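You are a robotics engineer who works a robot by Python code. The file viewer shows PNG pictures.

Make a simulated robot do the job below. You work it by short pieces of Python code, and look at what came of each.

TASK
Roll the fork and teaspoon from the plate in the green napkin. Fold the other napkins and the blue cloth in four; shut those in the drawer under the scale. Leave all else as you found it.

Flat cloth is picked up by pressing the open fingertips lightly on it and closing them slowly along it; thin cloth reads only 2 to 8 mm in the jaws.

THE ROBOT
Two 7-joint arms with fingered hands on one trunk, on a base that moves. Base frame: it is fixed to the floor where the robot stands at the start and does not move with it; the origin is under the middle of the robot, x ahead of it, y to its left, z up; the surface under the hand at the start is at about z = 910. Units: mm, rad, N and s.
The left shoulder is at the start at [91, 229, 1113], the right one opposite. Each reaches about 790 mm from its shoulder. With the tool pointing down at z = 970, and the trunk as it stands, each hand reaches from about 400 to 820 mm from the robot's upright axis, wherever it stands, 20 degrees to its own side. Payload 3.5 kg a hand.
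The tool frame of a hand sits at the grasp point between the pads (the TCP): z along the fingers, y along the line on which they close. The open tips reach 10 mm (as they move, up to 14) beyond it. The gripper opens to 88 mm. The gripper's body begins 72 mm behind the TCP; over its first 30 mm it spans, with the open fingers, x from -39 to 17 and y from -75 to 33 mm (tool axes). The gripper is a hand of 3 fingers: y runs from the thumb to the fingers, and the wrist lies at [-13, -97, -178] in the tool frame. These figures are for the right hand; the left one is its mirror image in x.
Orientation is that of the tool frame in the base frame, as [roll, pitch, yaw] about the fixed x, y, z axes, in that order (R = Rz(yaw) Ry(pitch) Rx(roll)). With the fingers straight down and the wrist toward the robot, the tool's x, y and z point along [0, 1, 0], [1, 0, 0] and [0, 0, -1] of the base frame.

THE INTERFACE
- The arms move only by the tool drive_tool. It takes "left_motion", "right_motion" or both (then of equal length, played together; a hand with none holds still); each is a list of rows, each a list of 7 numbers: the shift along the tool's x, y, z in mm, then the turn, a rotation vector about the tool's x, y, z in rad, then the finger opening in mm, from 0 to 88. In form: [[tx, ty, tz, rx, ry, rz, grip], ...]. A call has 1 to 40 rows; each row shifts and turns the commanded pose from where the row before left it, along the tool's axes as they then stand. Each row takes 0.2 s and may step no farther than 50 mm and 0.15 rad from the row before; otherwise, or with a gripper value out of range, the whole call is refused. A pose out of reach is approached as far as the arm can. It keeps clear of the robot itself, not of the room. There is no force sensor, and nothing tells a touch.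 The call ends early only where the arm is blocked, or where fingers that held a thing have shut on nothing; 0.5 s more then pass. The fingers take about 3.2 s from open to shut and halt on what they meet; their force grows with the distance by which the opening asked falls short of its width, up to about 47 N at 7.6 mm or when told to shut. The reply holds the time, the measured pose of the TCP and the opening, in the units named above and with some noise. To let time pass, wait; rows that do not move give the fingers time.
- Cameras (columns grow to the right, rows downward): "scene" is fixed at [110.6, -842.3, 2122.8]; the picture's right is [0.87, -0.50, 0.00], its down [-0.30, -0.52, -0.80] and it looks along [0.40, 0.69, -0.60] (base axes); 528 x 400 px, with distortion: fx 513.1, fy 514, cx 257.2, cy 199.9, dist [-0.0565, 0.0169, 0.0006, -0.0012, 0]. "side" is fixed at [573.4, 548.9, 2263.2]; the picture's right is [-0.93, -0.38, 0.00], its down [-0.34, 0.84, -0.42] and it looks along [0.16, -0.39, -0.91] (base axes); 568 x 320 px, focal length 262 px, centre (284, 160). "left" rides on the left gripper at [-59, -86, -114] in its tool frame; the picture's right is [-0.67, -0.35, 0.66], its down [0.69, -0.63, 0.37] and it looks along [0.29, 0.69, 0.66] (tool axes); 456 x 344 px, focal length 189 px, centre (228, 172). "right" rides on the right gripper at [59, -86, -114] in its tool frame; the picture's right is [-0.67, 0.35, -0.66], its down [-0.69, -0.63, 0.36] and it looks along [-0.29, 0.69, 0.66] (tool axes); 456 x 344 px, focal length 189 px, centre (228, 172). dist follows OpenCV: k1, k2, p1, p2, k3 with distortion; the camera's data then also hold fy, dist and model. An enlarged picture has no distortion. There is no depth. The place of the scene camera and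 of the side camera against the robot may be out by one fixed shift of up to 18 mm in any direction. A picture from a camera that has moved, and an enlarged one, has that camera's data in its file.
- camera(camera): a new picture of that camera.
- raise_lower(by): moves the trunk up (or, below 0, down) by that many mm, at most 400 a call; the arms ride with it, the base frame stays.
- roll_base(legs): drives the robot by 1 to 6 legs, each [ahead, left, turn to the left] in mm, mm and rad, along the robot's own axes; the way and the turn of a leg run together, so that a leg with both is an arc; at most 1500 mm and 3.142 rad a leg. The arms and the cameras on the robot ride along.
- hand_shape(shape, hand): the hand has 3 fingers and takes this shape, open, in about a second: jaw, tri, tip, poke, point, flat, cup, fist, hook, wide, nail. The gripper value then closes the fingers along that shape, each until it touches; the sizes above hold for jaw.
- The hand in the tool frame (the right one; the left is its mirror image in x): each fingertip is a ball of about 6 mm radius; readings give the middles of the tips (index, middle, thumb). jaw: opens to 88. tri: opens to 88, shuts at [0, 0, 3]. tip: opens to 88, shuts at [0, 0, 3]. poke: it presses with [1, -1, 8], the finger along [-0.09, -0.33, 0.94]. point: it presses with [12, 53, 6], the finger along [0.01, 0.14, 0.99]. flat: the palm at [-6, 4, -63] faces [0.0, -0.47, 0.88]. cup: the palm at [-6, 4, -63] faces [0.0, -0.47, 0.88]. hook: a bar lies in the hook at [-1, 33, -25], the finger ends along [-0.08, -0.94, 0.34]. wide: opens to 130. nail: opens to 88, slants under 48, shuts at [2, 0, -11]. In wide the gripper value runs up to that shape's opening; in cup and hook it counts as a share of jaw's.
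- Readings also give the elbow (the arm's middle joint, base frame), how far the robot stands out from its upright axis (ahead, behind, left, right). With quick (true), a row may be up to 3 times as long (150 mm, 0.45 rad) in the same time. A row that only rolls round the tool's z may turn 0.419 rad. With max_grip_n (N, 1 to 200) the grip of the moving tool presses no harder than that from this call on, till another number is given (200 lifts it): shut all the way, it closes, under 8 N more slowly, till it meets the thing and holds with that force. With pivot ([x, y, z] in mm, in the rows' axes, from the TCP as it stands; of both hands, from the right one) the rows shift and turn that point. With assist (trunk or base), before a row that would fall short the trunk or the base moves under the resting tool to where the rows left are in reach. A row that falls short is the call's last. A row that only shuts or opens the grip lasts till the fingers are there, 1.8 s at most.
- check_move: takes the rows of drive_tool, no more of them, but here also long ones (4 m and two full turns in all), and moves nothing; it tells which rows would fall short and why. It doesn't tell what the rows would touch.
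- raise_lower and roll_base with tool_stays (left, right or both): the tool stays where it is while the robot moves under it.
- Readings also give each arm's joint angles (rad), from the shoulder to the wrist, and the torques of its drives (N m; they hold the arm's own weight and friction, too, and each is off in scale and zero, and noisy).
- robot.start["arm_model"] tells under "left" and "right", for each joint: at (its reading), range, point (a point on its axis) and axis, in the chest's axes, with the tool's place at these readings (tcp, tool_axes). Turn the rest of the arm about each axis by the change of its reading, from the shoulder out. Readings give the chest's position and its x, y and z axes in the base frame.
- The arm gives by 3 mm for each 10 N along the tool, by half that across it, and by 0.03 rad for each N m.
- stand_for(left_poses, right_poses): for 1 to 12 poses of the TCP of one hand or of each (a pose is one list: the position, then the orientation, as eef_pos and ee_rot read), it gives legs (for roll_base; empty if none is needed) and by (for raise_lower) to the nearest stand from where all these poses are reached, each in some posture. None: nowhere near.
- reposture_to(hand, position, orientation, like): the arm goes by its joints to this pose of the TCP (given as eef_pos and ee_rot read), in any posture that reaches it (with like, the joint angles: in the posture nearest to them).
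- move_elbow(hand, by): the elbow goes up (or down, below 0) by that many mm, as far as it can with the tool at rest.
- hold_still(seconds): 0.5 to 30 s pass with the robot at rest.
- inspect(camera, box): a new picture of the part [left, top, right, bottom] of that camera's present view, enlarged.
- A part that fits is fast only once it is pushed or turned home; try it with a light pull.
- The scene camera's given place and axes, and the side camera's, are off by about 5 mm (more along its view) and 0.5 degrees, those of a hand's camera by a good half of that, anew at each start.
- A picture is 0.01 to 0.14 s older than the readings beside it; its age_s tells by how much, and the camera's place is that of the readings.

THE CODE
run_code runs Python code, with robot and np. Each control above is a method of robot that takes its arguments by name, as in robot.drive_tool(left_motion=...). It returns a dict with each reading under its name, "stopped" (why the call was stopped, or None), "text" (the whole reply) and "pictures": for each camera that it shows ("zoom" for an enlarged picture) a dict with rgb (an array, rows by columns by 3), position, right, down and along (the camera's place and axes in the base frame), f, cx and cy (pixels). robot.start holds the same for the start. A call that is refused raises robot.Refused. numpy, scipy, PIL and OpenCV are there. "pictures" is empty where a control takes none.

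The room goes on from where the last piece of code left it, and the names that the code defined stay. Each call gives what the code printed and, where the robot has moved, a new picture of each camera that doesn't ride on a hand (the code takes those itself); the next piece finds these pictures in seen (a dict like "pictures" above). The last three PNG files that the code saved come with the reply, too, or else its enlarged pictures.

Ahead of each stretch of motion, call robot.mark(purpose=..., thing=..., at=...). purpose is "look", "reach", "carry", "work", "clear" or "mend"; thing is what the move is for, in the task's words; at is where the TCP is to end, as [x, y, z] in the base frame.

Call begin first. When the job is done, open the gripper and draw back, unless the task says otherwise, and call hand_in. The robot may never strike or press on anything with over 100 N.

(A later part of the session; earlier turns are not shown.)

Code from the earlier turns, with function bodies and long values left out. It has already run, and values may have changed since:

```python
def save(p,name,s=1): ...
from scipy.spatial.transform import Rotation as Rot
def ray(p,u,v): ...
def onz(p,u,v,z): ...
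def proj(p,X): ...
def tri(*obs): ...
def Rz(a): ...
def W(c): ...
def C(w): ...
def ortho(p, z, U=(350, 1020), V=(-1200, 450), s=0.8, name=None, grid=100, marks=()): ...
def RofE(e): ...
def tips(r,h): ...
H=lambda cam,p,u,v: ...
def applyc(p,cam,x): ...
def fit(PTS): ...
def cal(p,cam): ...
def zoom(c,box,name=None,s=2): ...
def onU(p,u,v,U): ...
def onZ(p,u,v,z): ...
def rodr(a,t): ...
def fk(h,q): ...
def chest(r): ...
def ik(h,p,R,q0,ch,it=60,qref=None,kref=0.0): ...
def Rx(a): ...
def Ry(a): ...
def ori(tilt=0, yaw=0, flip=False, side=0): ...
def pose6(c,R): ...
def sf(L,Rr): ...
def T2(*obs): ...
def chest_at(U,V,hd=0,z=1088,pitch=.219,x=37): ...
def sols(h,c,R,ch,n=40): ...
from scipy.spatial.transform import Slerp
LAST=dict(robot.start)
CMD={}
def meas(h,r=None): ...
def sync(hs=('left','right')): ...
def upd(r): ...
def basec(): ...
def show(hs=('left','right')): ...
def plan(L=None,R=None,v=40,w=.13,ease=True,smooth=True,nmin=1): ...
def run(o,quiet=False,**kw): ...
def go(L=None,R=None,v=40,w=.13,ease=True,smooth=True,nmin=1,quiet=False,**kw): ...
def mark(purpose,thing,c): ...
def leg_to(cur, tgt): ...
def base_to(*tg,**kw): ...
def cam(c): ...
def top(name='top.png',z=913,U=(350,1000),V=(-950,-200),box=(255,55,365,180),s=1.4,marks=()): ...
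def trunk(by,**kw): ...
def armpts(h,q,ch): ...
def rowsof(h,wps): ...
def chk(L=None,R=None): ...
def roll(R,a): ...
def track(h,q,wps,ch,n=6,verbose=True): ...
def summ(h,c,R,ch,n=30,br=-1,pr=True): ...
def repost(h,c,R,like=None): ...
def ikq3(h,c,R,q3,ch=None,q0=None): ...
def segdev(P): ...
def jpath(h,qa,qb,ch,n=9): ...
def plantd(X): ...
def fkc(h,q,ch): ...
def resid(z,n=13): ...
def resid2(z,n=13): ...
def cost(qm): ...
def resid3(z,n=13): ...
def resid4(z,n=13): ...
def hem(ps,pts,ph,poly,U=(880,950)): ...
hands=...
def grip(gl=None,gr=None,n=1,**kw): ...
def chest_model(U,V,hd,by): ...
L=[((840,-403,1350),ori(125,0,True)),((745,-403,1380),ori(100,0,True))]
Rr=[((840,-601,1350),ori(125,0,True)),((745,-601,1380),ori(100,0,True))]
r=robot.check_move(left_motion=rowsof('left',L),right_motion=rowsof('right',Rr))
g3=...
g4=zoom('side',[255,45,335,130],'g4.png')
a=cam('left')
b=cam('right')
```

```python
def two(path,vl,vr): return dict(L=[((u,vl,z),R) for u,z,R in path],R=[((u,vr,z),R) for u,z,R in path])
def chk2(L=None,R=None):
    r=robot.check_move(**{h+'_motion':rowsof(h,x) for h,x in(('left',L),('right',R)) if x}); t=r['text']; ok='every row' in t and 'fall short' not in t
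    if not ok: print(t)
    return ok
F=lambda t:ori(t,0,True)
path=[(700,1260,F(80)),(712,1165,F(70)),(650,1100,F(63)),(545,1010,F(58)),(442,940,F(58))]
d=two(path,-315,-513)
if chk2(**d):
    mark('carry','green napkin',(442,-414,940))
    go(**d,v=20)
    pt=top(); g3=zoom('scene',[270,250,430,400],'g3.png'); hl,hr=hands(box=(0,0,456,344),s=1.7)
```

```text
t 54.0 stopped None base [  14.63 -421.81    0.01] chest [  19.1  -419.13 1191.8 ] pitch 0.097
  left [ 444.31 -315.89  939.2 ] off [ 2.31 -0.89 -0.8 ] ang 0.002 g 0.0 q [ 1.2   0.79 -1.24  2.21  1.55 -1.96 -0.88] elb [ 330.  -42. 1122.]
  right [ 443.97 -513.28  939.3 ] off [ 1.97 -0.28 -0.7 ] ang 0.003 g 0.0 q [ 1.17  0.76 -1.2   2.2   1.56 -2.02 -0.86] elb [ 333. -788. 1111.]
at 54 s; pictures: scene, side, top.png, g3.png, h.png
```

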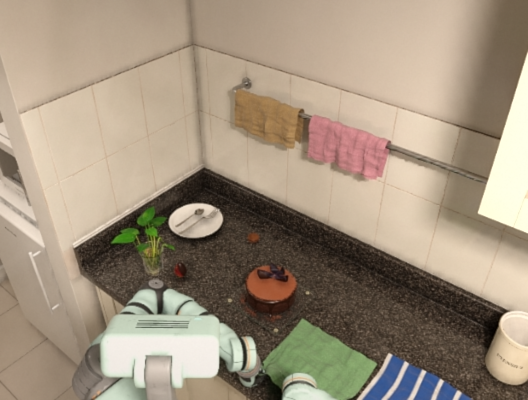

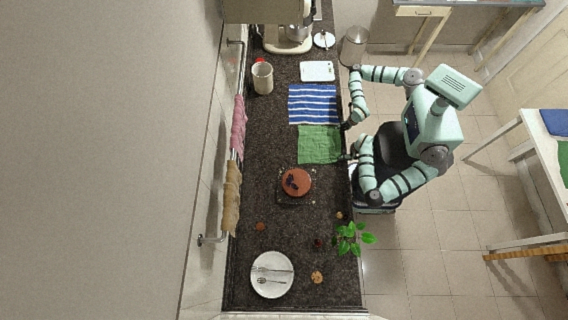

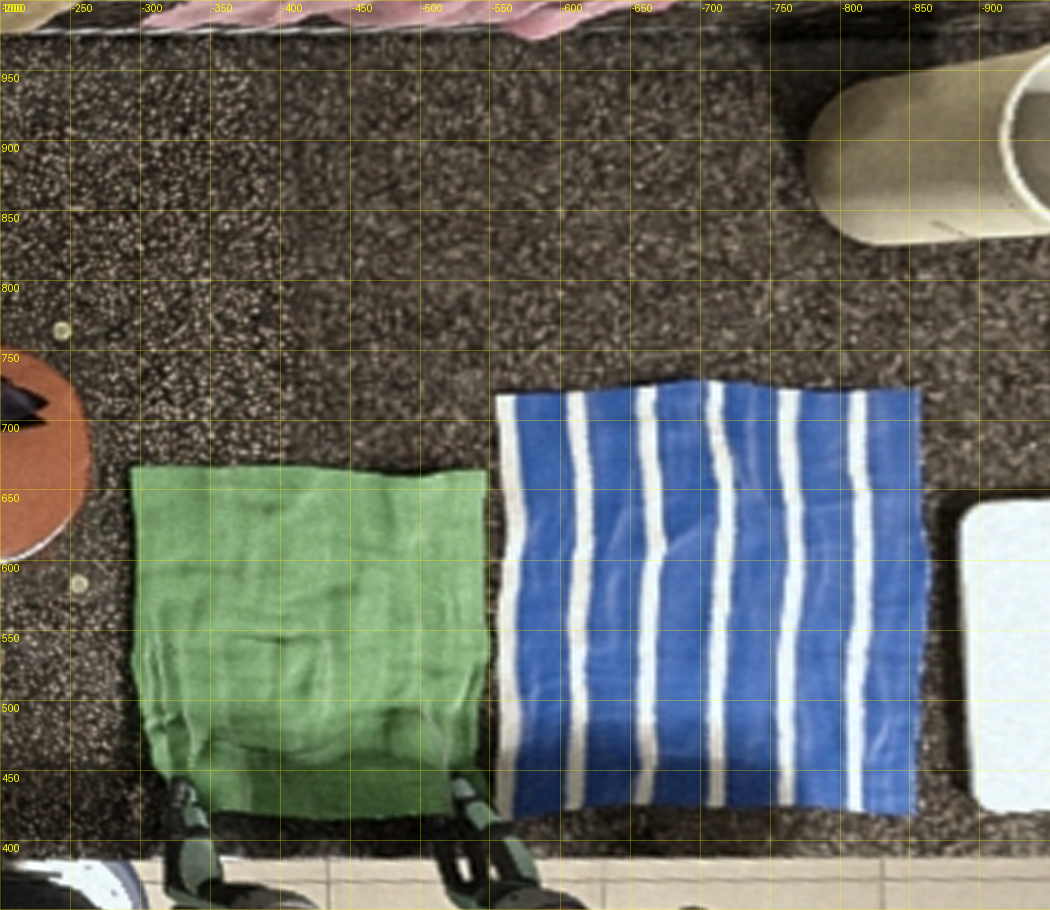

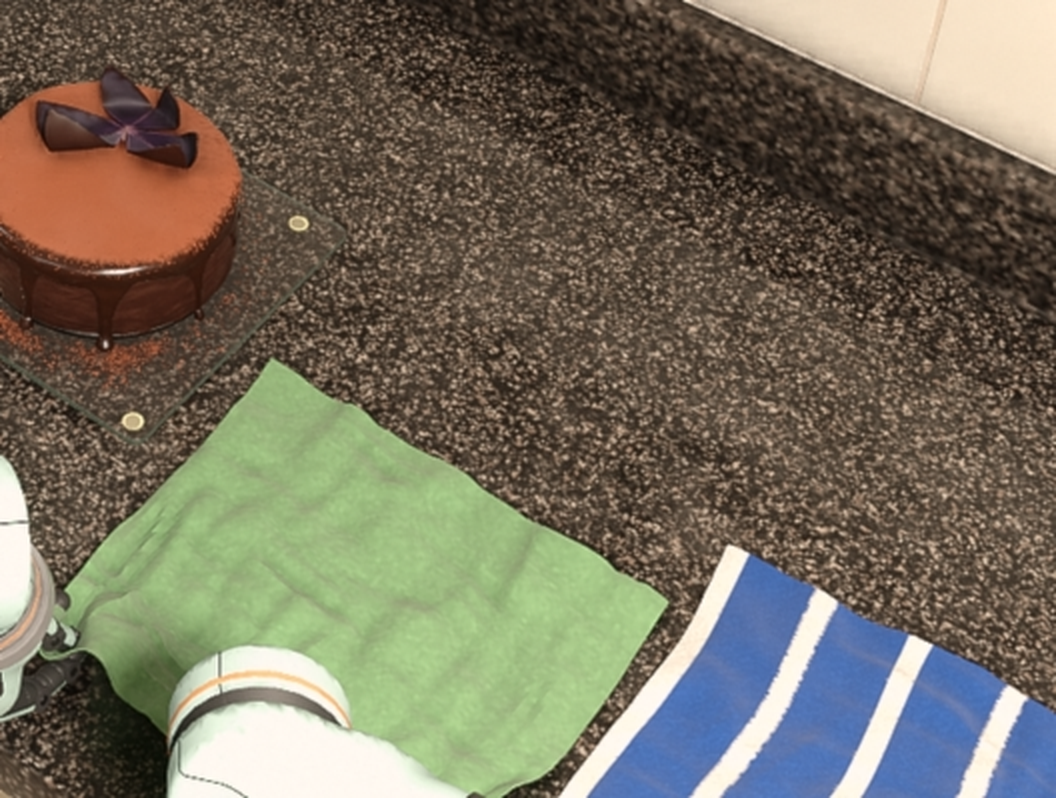

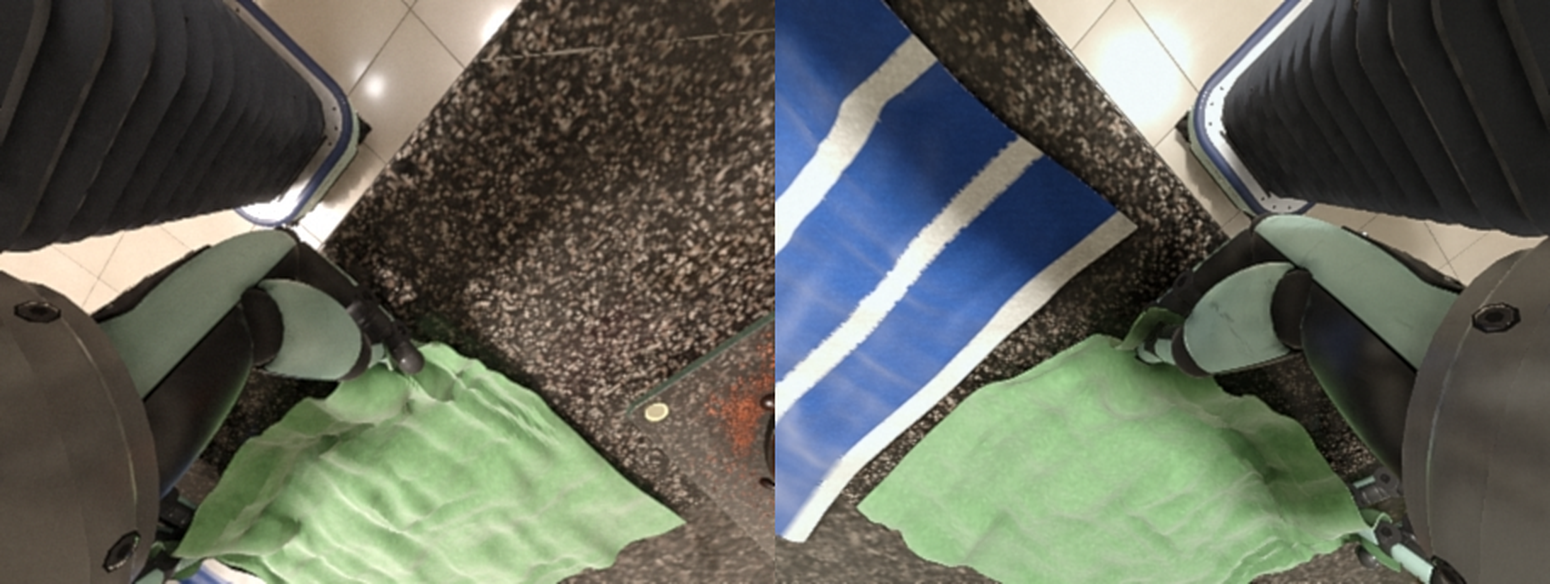

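```python
mark('clear','green napkin',(395,-414,975))
grip(22,22)
go(L=[((415,-308,944),F(58),26),((392,-304,975),F(58),30)],R=[((415,-520,944),F(58),26),((392,-524,975),F(58),30)],v=14)
pt=top(); hl,hr=hands(box=(0,0,456,344),s=1.7)
```

```text
t 55.3 stopped None base [  14.63 -421.81    0.01] chest [  18.77 -419.43 1191.8 ] pitch 0.096
  left [ 443.98 -316.19  939.9 ] off [ 1.98 -1.19 -0.1 ] ang 0.002 g 27.8 q [ 1.2   0.79 -1.24  2.21  1.55 -1.96 -0.88] elb [ 330.  -42. 1122.]
  right [ 443.62 -513.36  939.8 ] off [ 1.62 -0.36 -0.2 ] ang 0.003 g 24.1 q [ 1.17  0.76 -1.2   2.2   1.56 -2.02 -0.86] elb [ 333. -788. 1111.]
t 57.0 stopped None base [  14.63 -421.81    0.01] chest [  18.87 -419.15 1191.7 ] pitch 0.097
  left [ 394.32 -304.33  973.3 ] off [ 2.32 -0.33 -1.7 ] ang 0.000 g 29.6 q [ 1.31  0.86 -1.28  2.43  1.69 -2.04 -0.66] elb [ 334.  -34. 1158.]
  right [ 393.88 -524.51  974.5 ] off [ 1.88 -0.51 -0.5 ] ang 0.004 g 28.1 q [ 1.28  0.82 -1.24  2.42  1.73 -2.11 -0.62] elb [ 339. -796. 1146.]
at 57 s; pictures: scene, side, top.png, h.png
```

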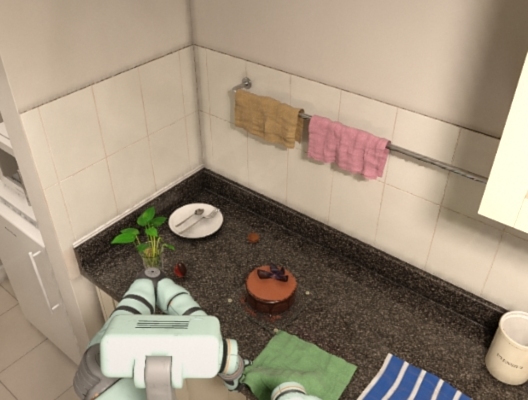

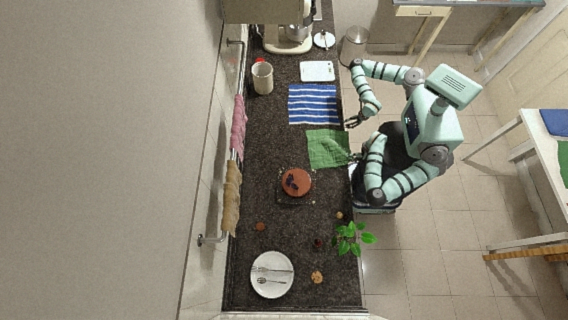

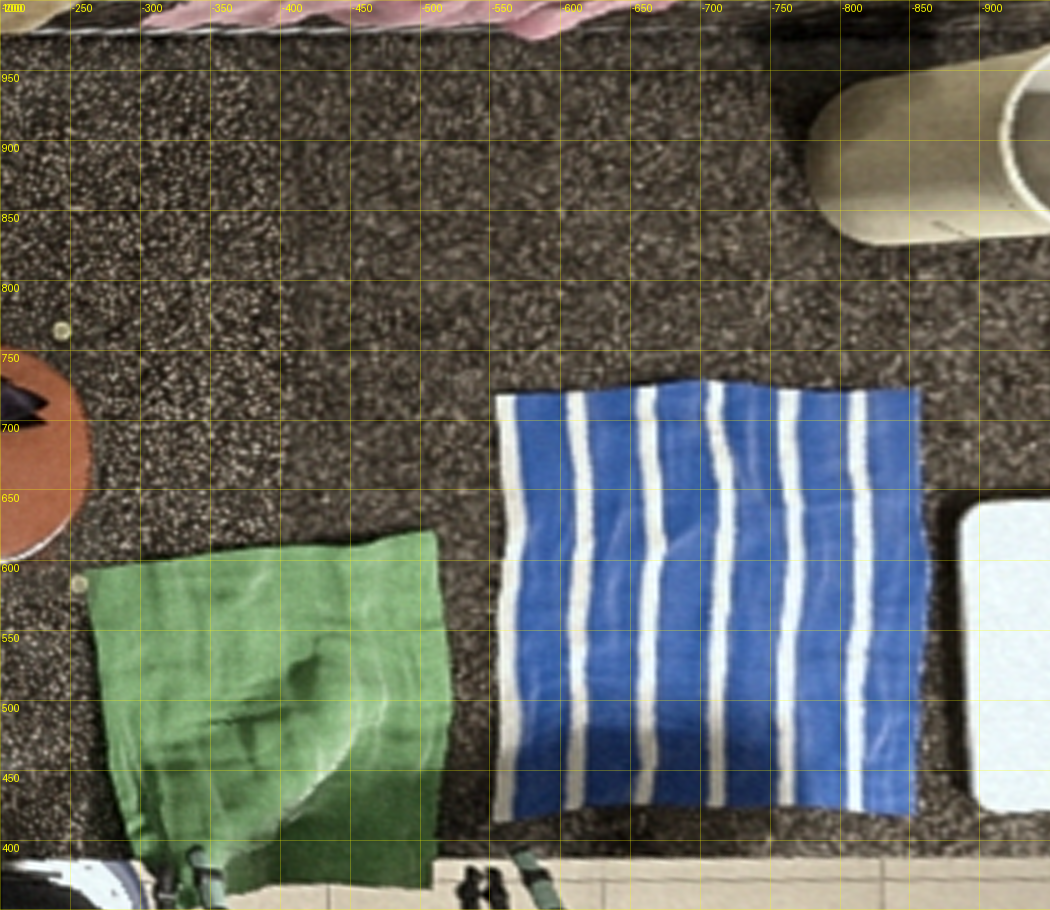

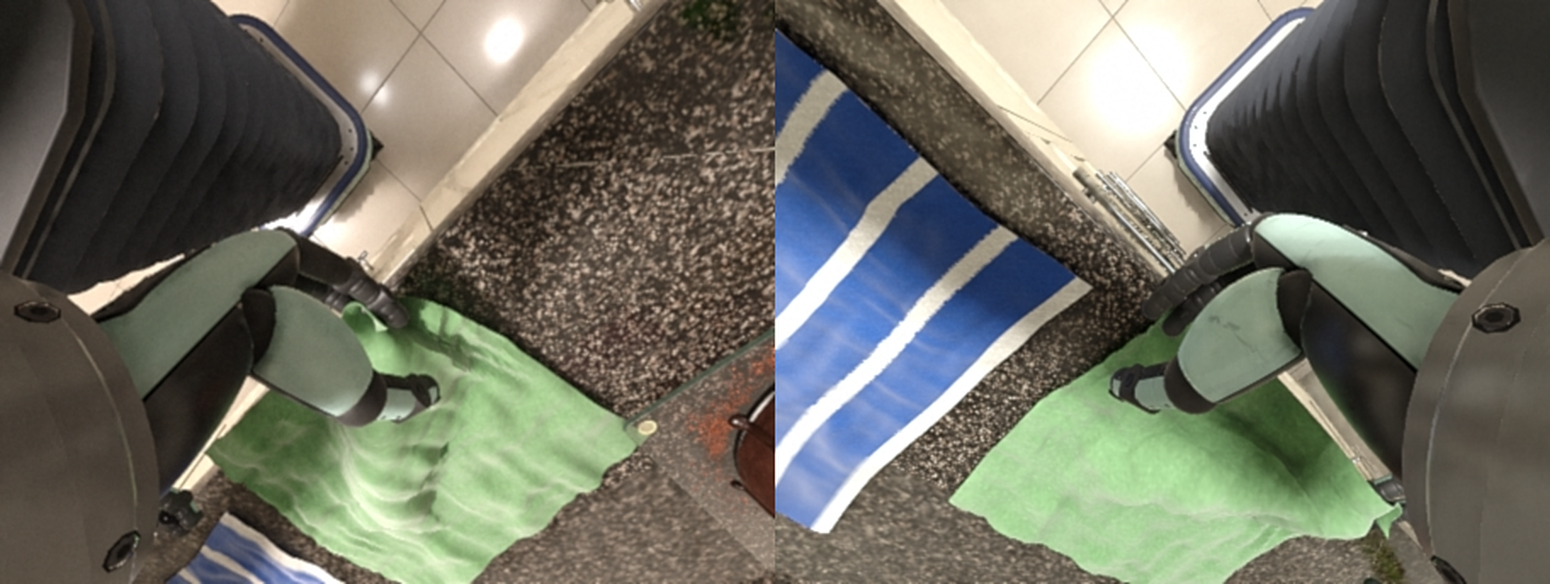

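```python
k1=zoom('left',[170,150,270,240],'k1.png')
k2=zoom('side',[335,145,375,170],'k2.png')
k3=zoom('right',[330,270,400,330],'k3.png')
print(LAST['left_fingertips'],LAST['right_fingertips'])
```

```text
[[-4.7, 21.2, 2.4], [10.0, 20.8, 2.6], [0.5, -21.0, 3.4]] [[5.3, 20.4, 4.1], [-9.5, 20.8, 2.4], [0.1, -21.7, 3.4]]
at 57 s; pictures: k1.png, k2.png, k3.png
```

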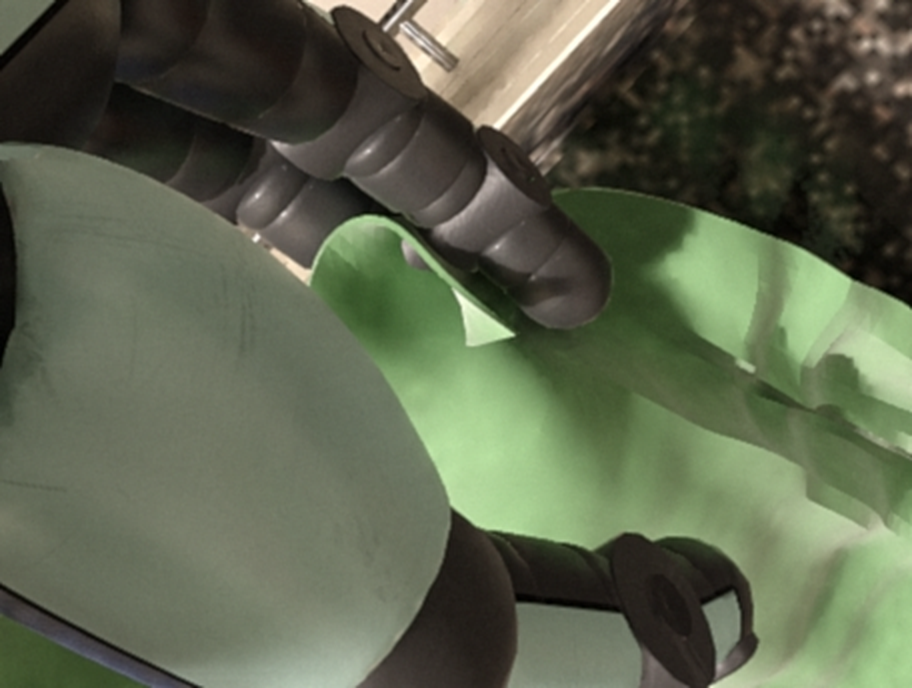

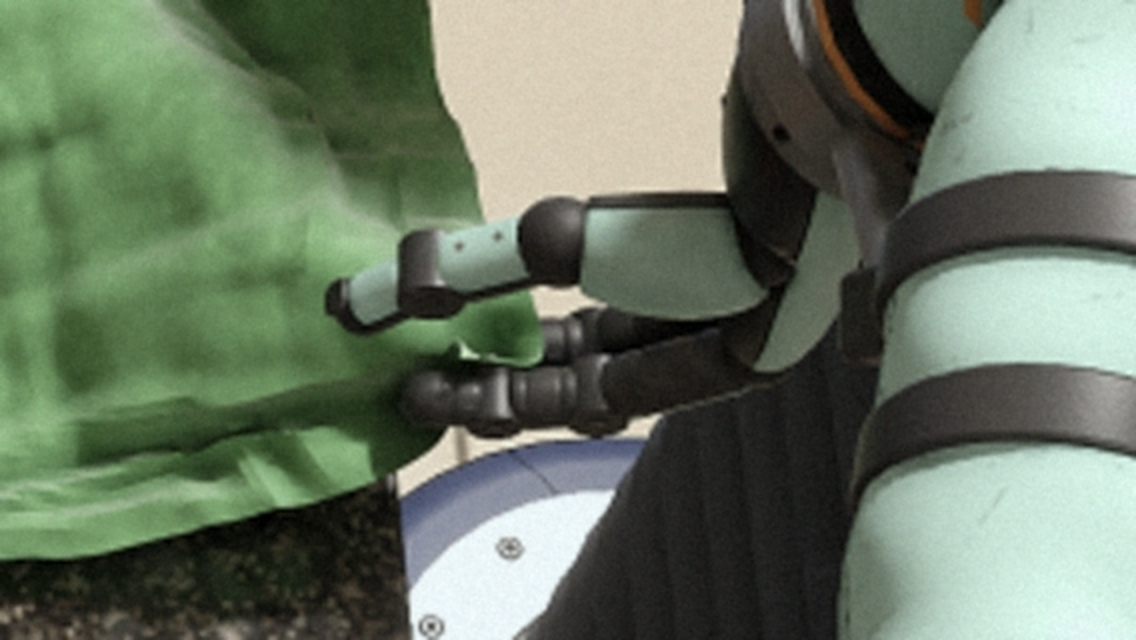

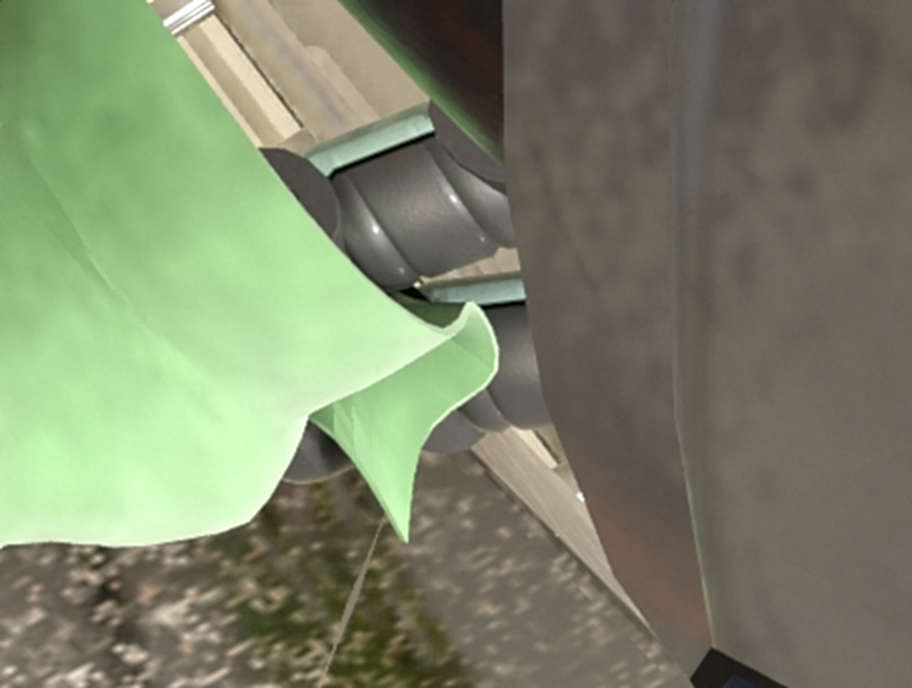

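```python
Ra=ori(1.5,96); Rb=ori(1.5,90)
Rmid=Slerp([0,1],Rot.from_matrix([CMD['right'][1],Ra]))(.5).as_matrix()
Rr=[((470,-490,1010),Rmid,88),((555,-398,965),Ra,88),((561,-392,940),Ra),((561,-392,917.8),Ra)]
if chk2(R=Rr+[((617,-415,917.8),Rb)]):
    mark('mend','green napkin',(617,-415,918))
    go(R=Rr[:3],v=30)
    go(R=Rr[3:],v=10)
    go(R=[((617,-415,917.8),Rb)],v=10)
    pt=top(); hl,hr=hands(box=(0,0,456,344),s=1.7)
```

```text
t 61.1 stopped None base [  14.63 -421.81    0.01] chest [  19.69 -418.72 1191.3 ] pitch 0.098
  right [ 562.9  -391.62  939.4 ] off [ 1.9   0.38 -0.6 ] ang 0.008 g 80.9 q [ 1.28  0.38 -0.9   1.03  2.08 -1.47 -0.54] elb [ 364. -677. 1107.]
t 62.7 stopped None base [  14.63 -421.81    0.01] chest [  18.81 -418.48 1191.4 ] pitch 0.097
  right [ 562.13 -391.11  918.9 ] off [1.13 0.89 1.1 ] ang 0.006 g 80.9 q [ 1.25  0.36 -0.9   1.    2.05 -1.44 -0.58] elb [ 360. -673. 1097.]
t 65.0 stopped None base [  14.63 -421.81    0.01] chest [  18.9  -418.52 1191.3 ] pitch 0.097
  right [ 619.09 -413.5   918.9 ] off [2.09 1.5  1.1 ] ang 0.004 g 76.0 q [ 1.36  0.26 -0.84  0.59  2.07 -1.46 -0.75] elb [ 368. -634. 1121.]
at 67 s; pictures: scene, side, top.png, h.png
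```

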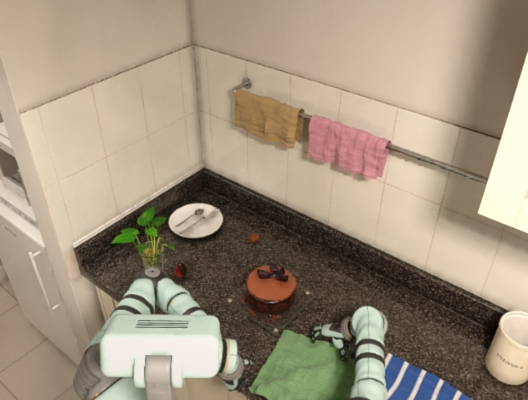

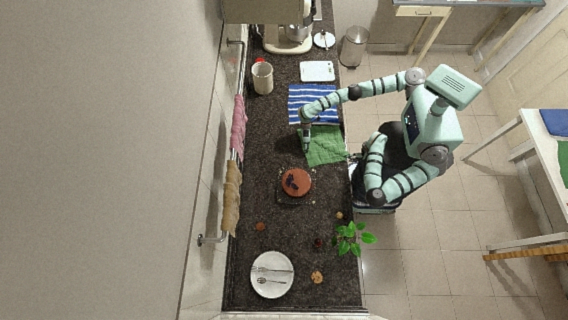

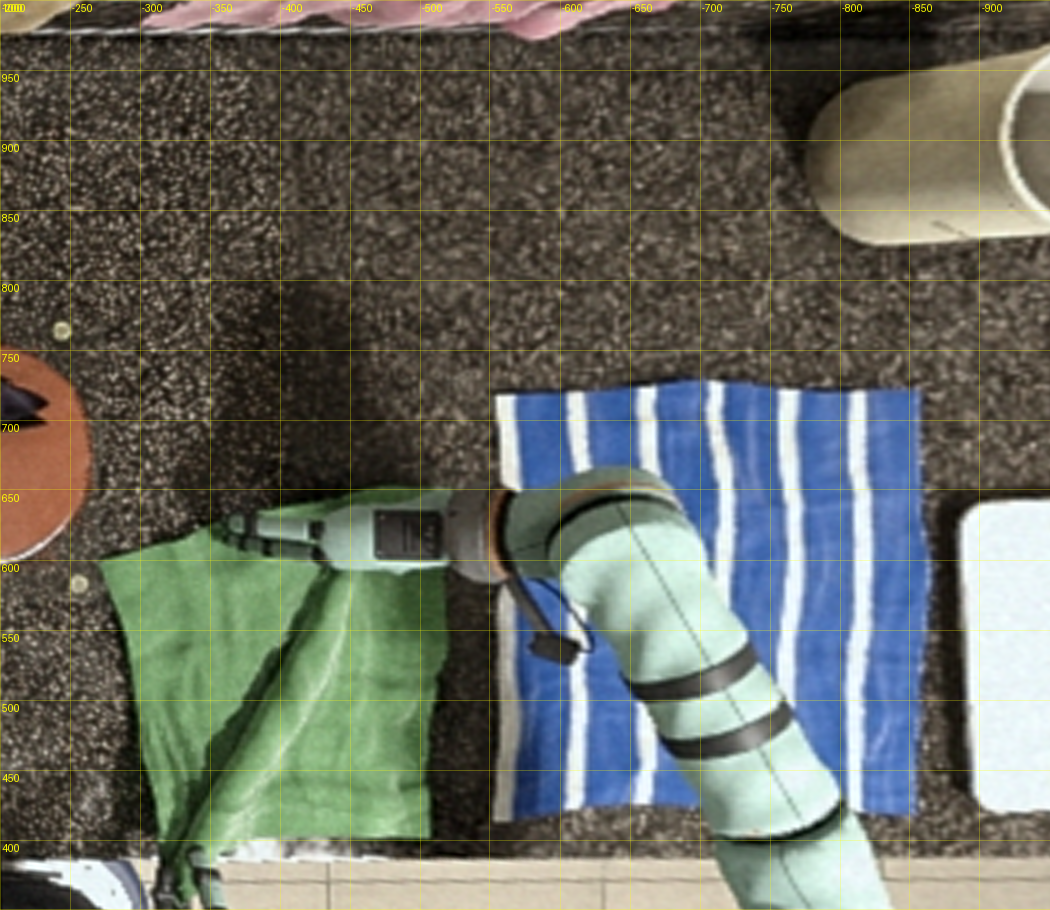

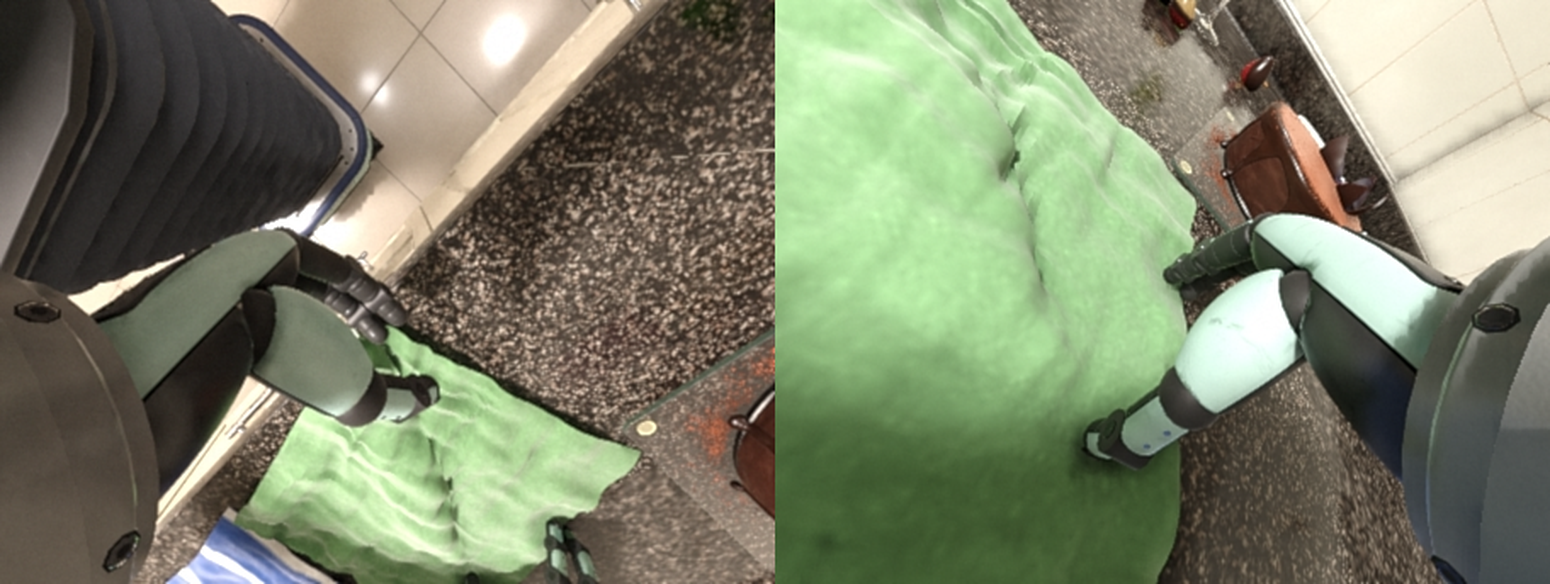

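```python
k1=zoom('left',[170,150,290,260],'k1.png')
pt=top(U=(330,760),V=(-620,-220),box=(290,105,365,175),s=2.2)
k3=zoom('scene',[220,310,400,400],'k3.png')
print(LAST['left_fingertips'],LAST['right_fingertips'])
```

```text
[[-5.1, 19.8, 3.0], [9.4, 21.1, 2.6], [0.5, -21.0, 3.4]] [[5.0, 48.8, 2.3], [-9.1, 50.5, 2.9], [1.8, -45.3, 1.1]]
at 71 s; pictures: k1.png, top.png, k3.png
```

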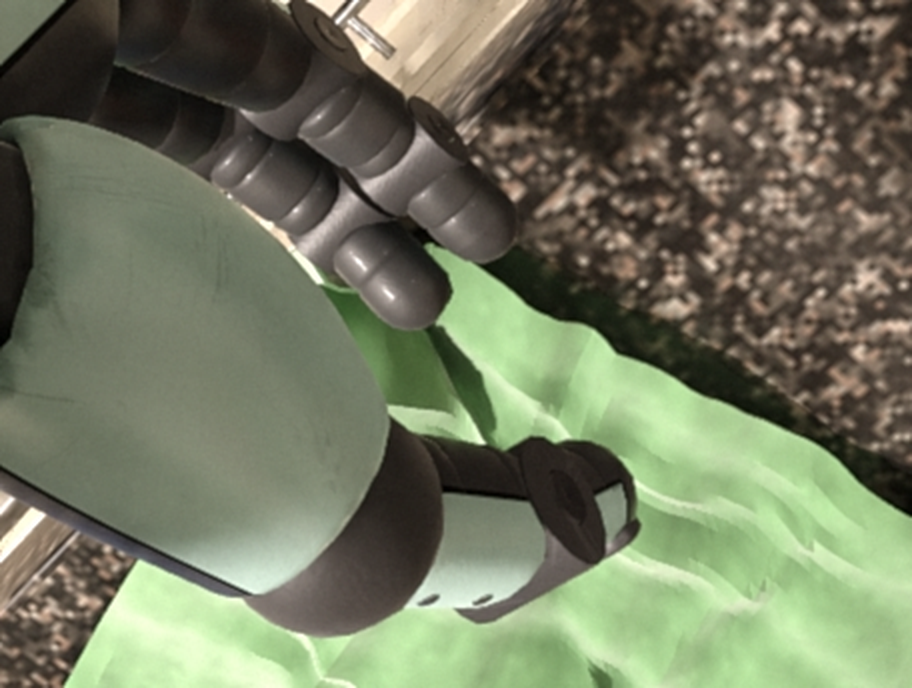

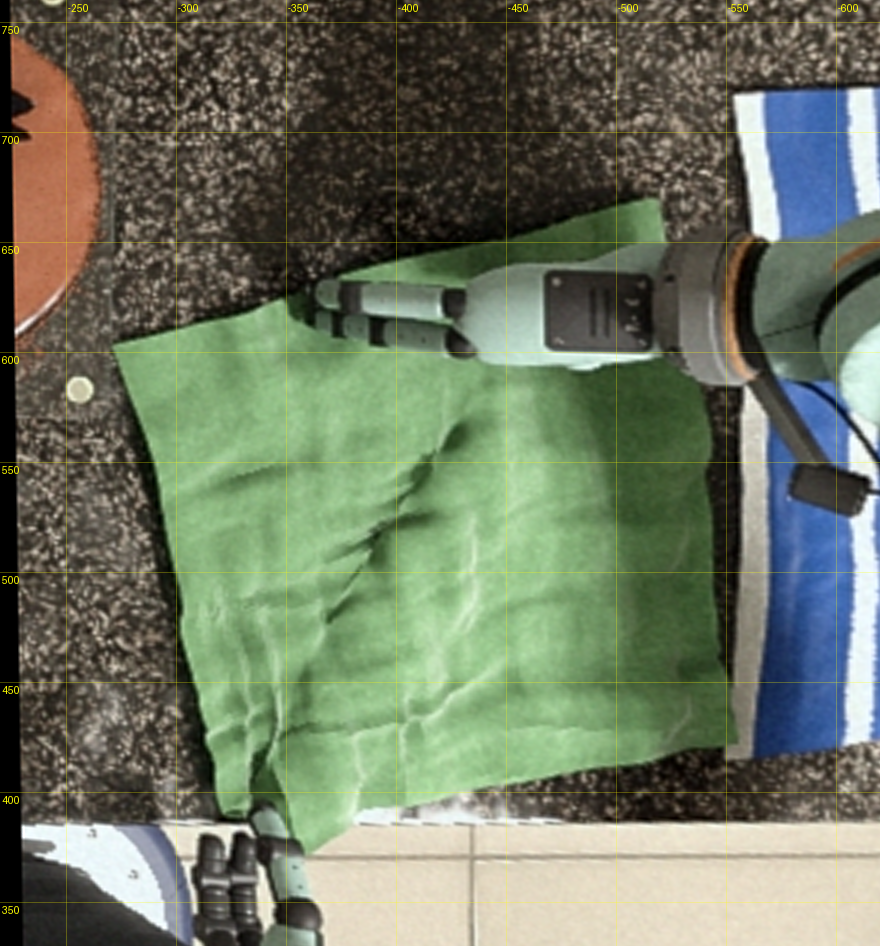

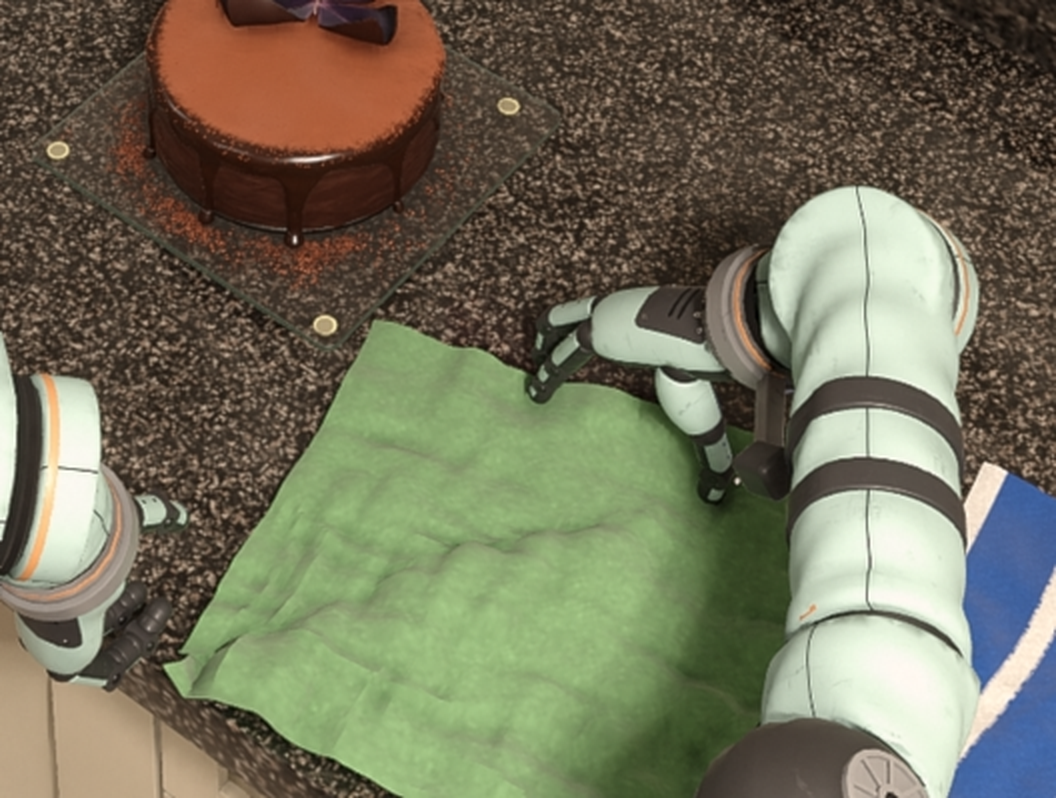

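```python
Rc=ori(0.6,76)
if chk2(R=[((638,-435,917.3),Rc)]):
    mark('mend','green napkin',(638,-435,917))
    go(R=[((617,-415,917.3),ori(0.6,90)),((638,-435,917.3),Rc)],v=8,w=.05,smooth=False)
    pt=top(U=(330,760),V=(-620,-220),box=(290,105,365,175),s=2.2)
    k3=zoom('scene',[220,310,400,400],'k3.png')
```

```text
t 74.8 stopped None base [  14.63 -421.81    0.01] chest [  18.87 -418.61 1191.3 ] pitch 0.097
  right [ 640.1 -433.5  918.7] off [2.1 1.5 1.4] ang 0.010 g 80.0 q [ 1.32  0.33 -0.87  0.7   1.96 -1.31 -0.56] elb [ 368. -658. 1116.]
at 76 s; pictures: scene, side, top.png, k3.png
```

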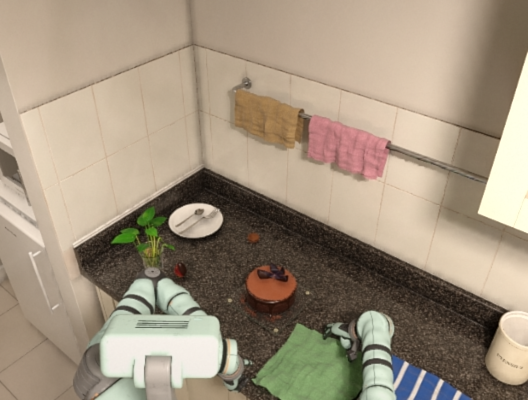

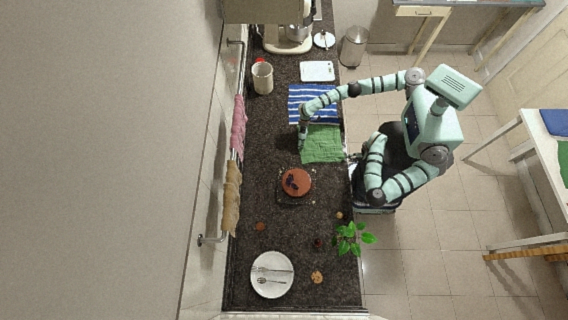

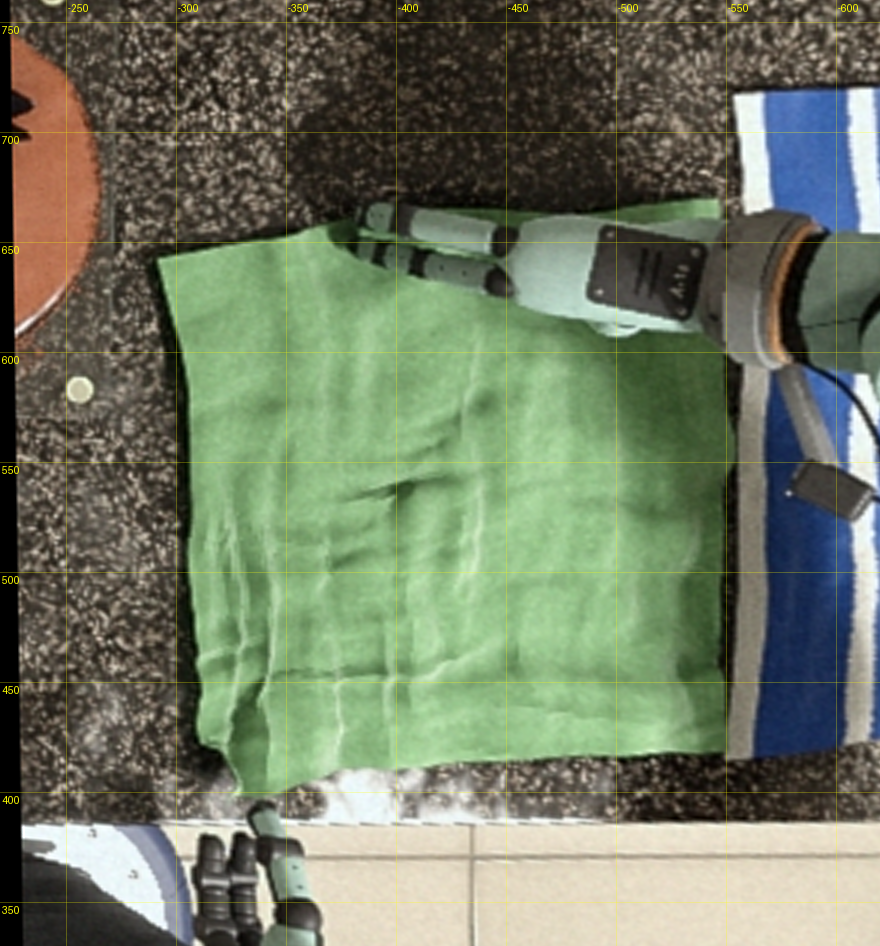

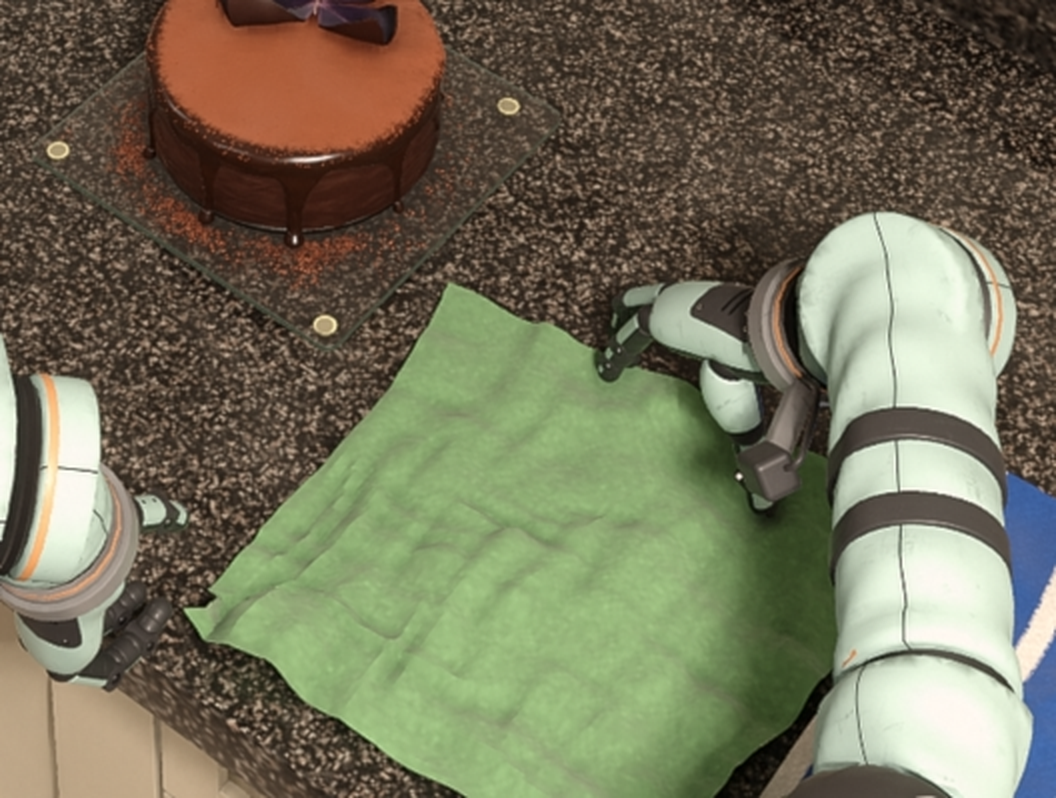

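```python
m1=zoom('left',[90,0,260,150],'m1.png')
m2=zoom('side',[340,150,420,230],'m2.png')
m3=zoom('scene',[0,130,200,400],'m3.png')
```

```text
at 80 s; pictures: m1.png, m2.png, m3.png
```

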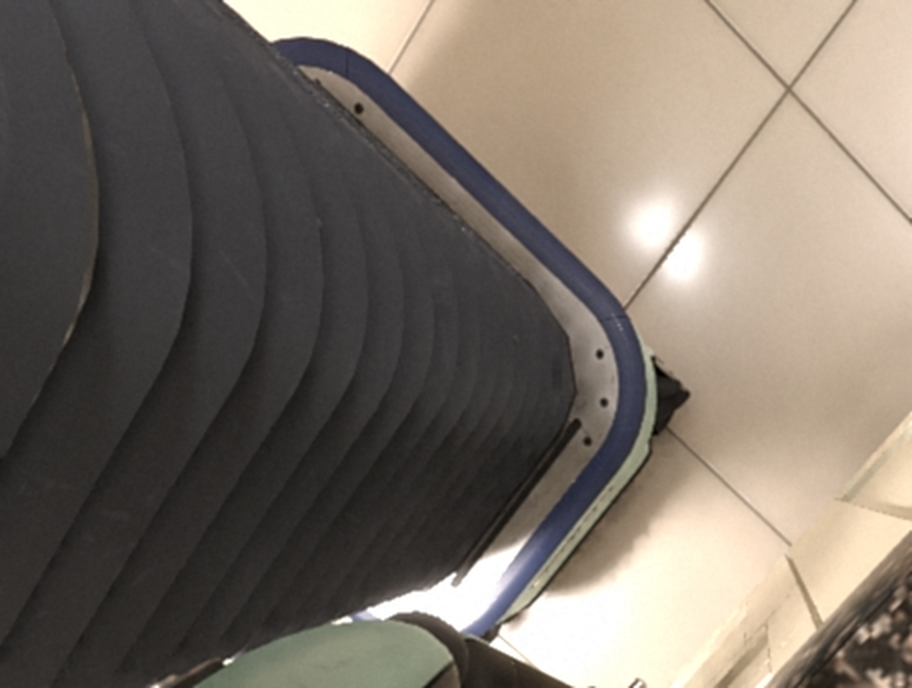

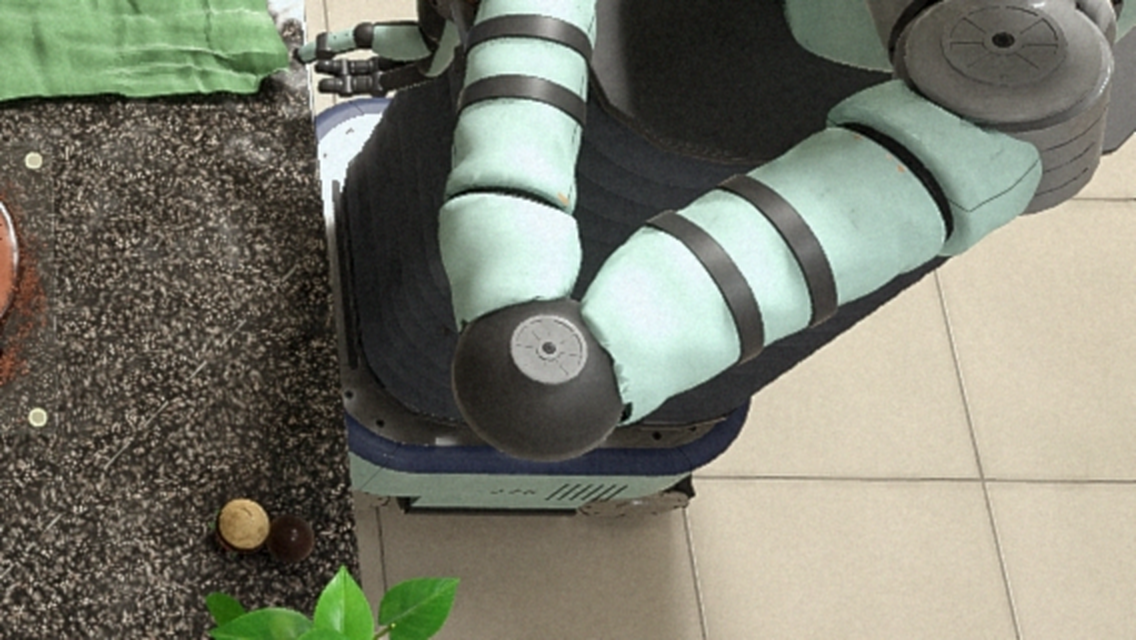

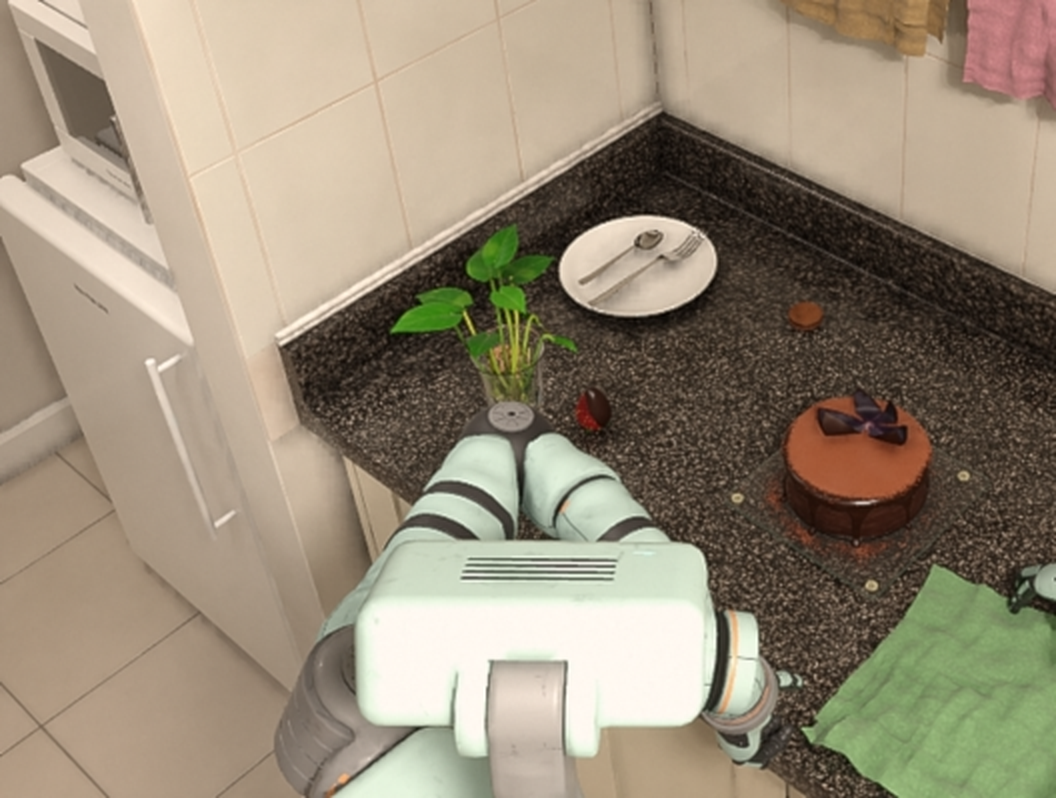

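```python
def onV(p,u,v,V):
    o,d=ray(p,u,v); o=C(o); d=C(d); return o+d*(V-o[1])/d[1]
print('screw',T2((m1,600,353),(m2,380,423)),T2((m1,588,441),(m2,349,394)))
zb_=T2((m1,600,353),(m2,380,423))[0][2]; bc=np.array(basec())
print(bc,[ (onZ(m1,u/2,v/2,zb_)[:2]-bc[:2]).round() for u,v in[(300,38),(380,62),(625,312),(645,380),(615,480),(500,620)]],(onZ(m1,688/2,395/2,90)[:2]-bc[:2]).round())
print('wall end',[onV(m3,u/2,v/2,428).round() for u,v in[(190,178),(272,440),(300,425)]],'fridge handle',[onU(m3,u/2,v/2,310).round() for u,v in[(150,362),(215,540)]])
print('door plane',onZ(m1,790/2,543/2,0),onZ(m1,838/2,498/2,100))
```

```text
screw (array([ 173.64, -262.31,  235.33]), [1.5, 1.5]) (array([ 183.16, -331.71,  118.5 ]), [12.1, 12.1])
[  14.64 -421.81    0.01] [array([-180.,  174.]), array([-120.,  205.]), array([153., 200.]), array([203., 170.]), array([238.,  86.]), array([237., -95.])] [226. 189.]
wall end [array([ 343.,  428., 1247.]), array([341., 428., 876.]), array([378., 428., 871.])] fridge handle [array([310., 614., 912.]), array([310., 617., 593.])]
door plane [ 436.12 -271.12    0.  ] [ 433.27 -199.55  100.  ]
at 80 s; pictures: none, as the robot has not moved
```

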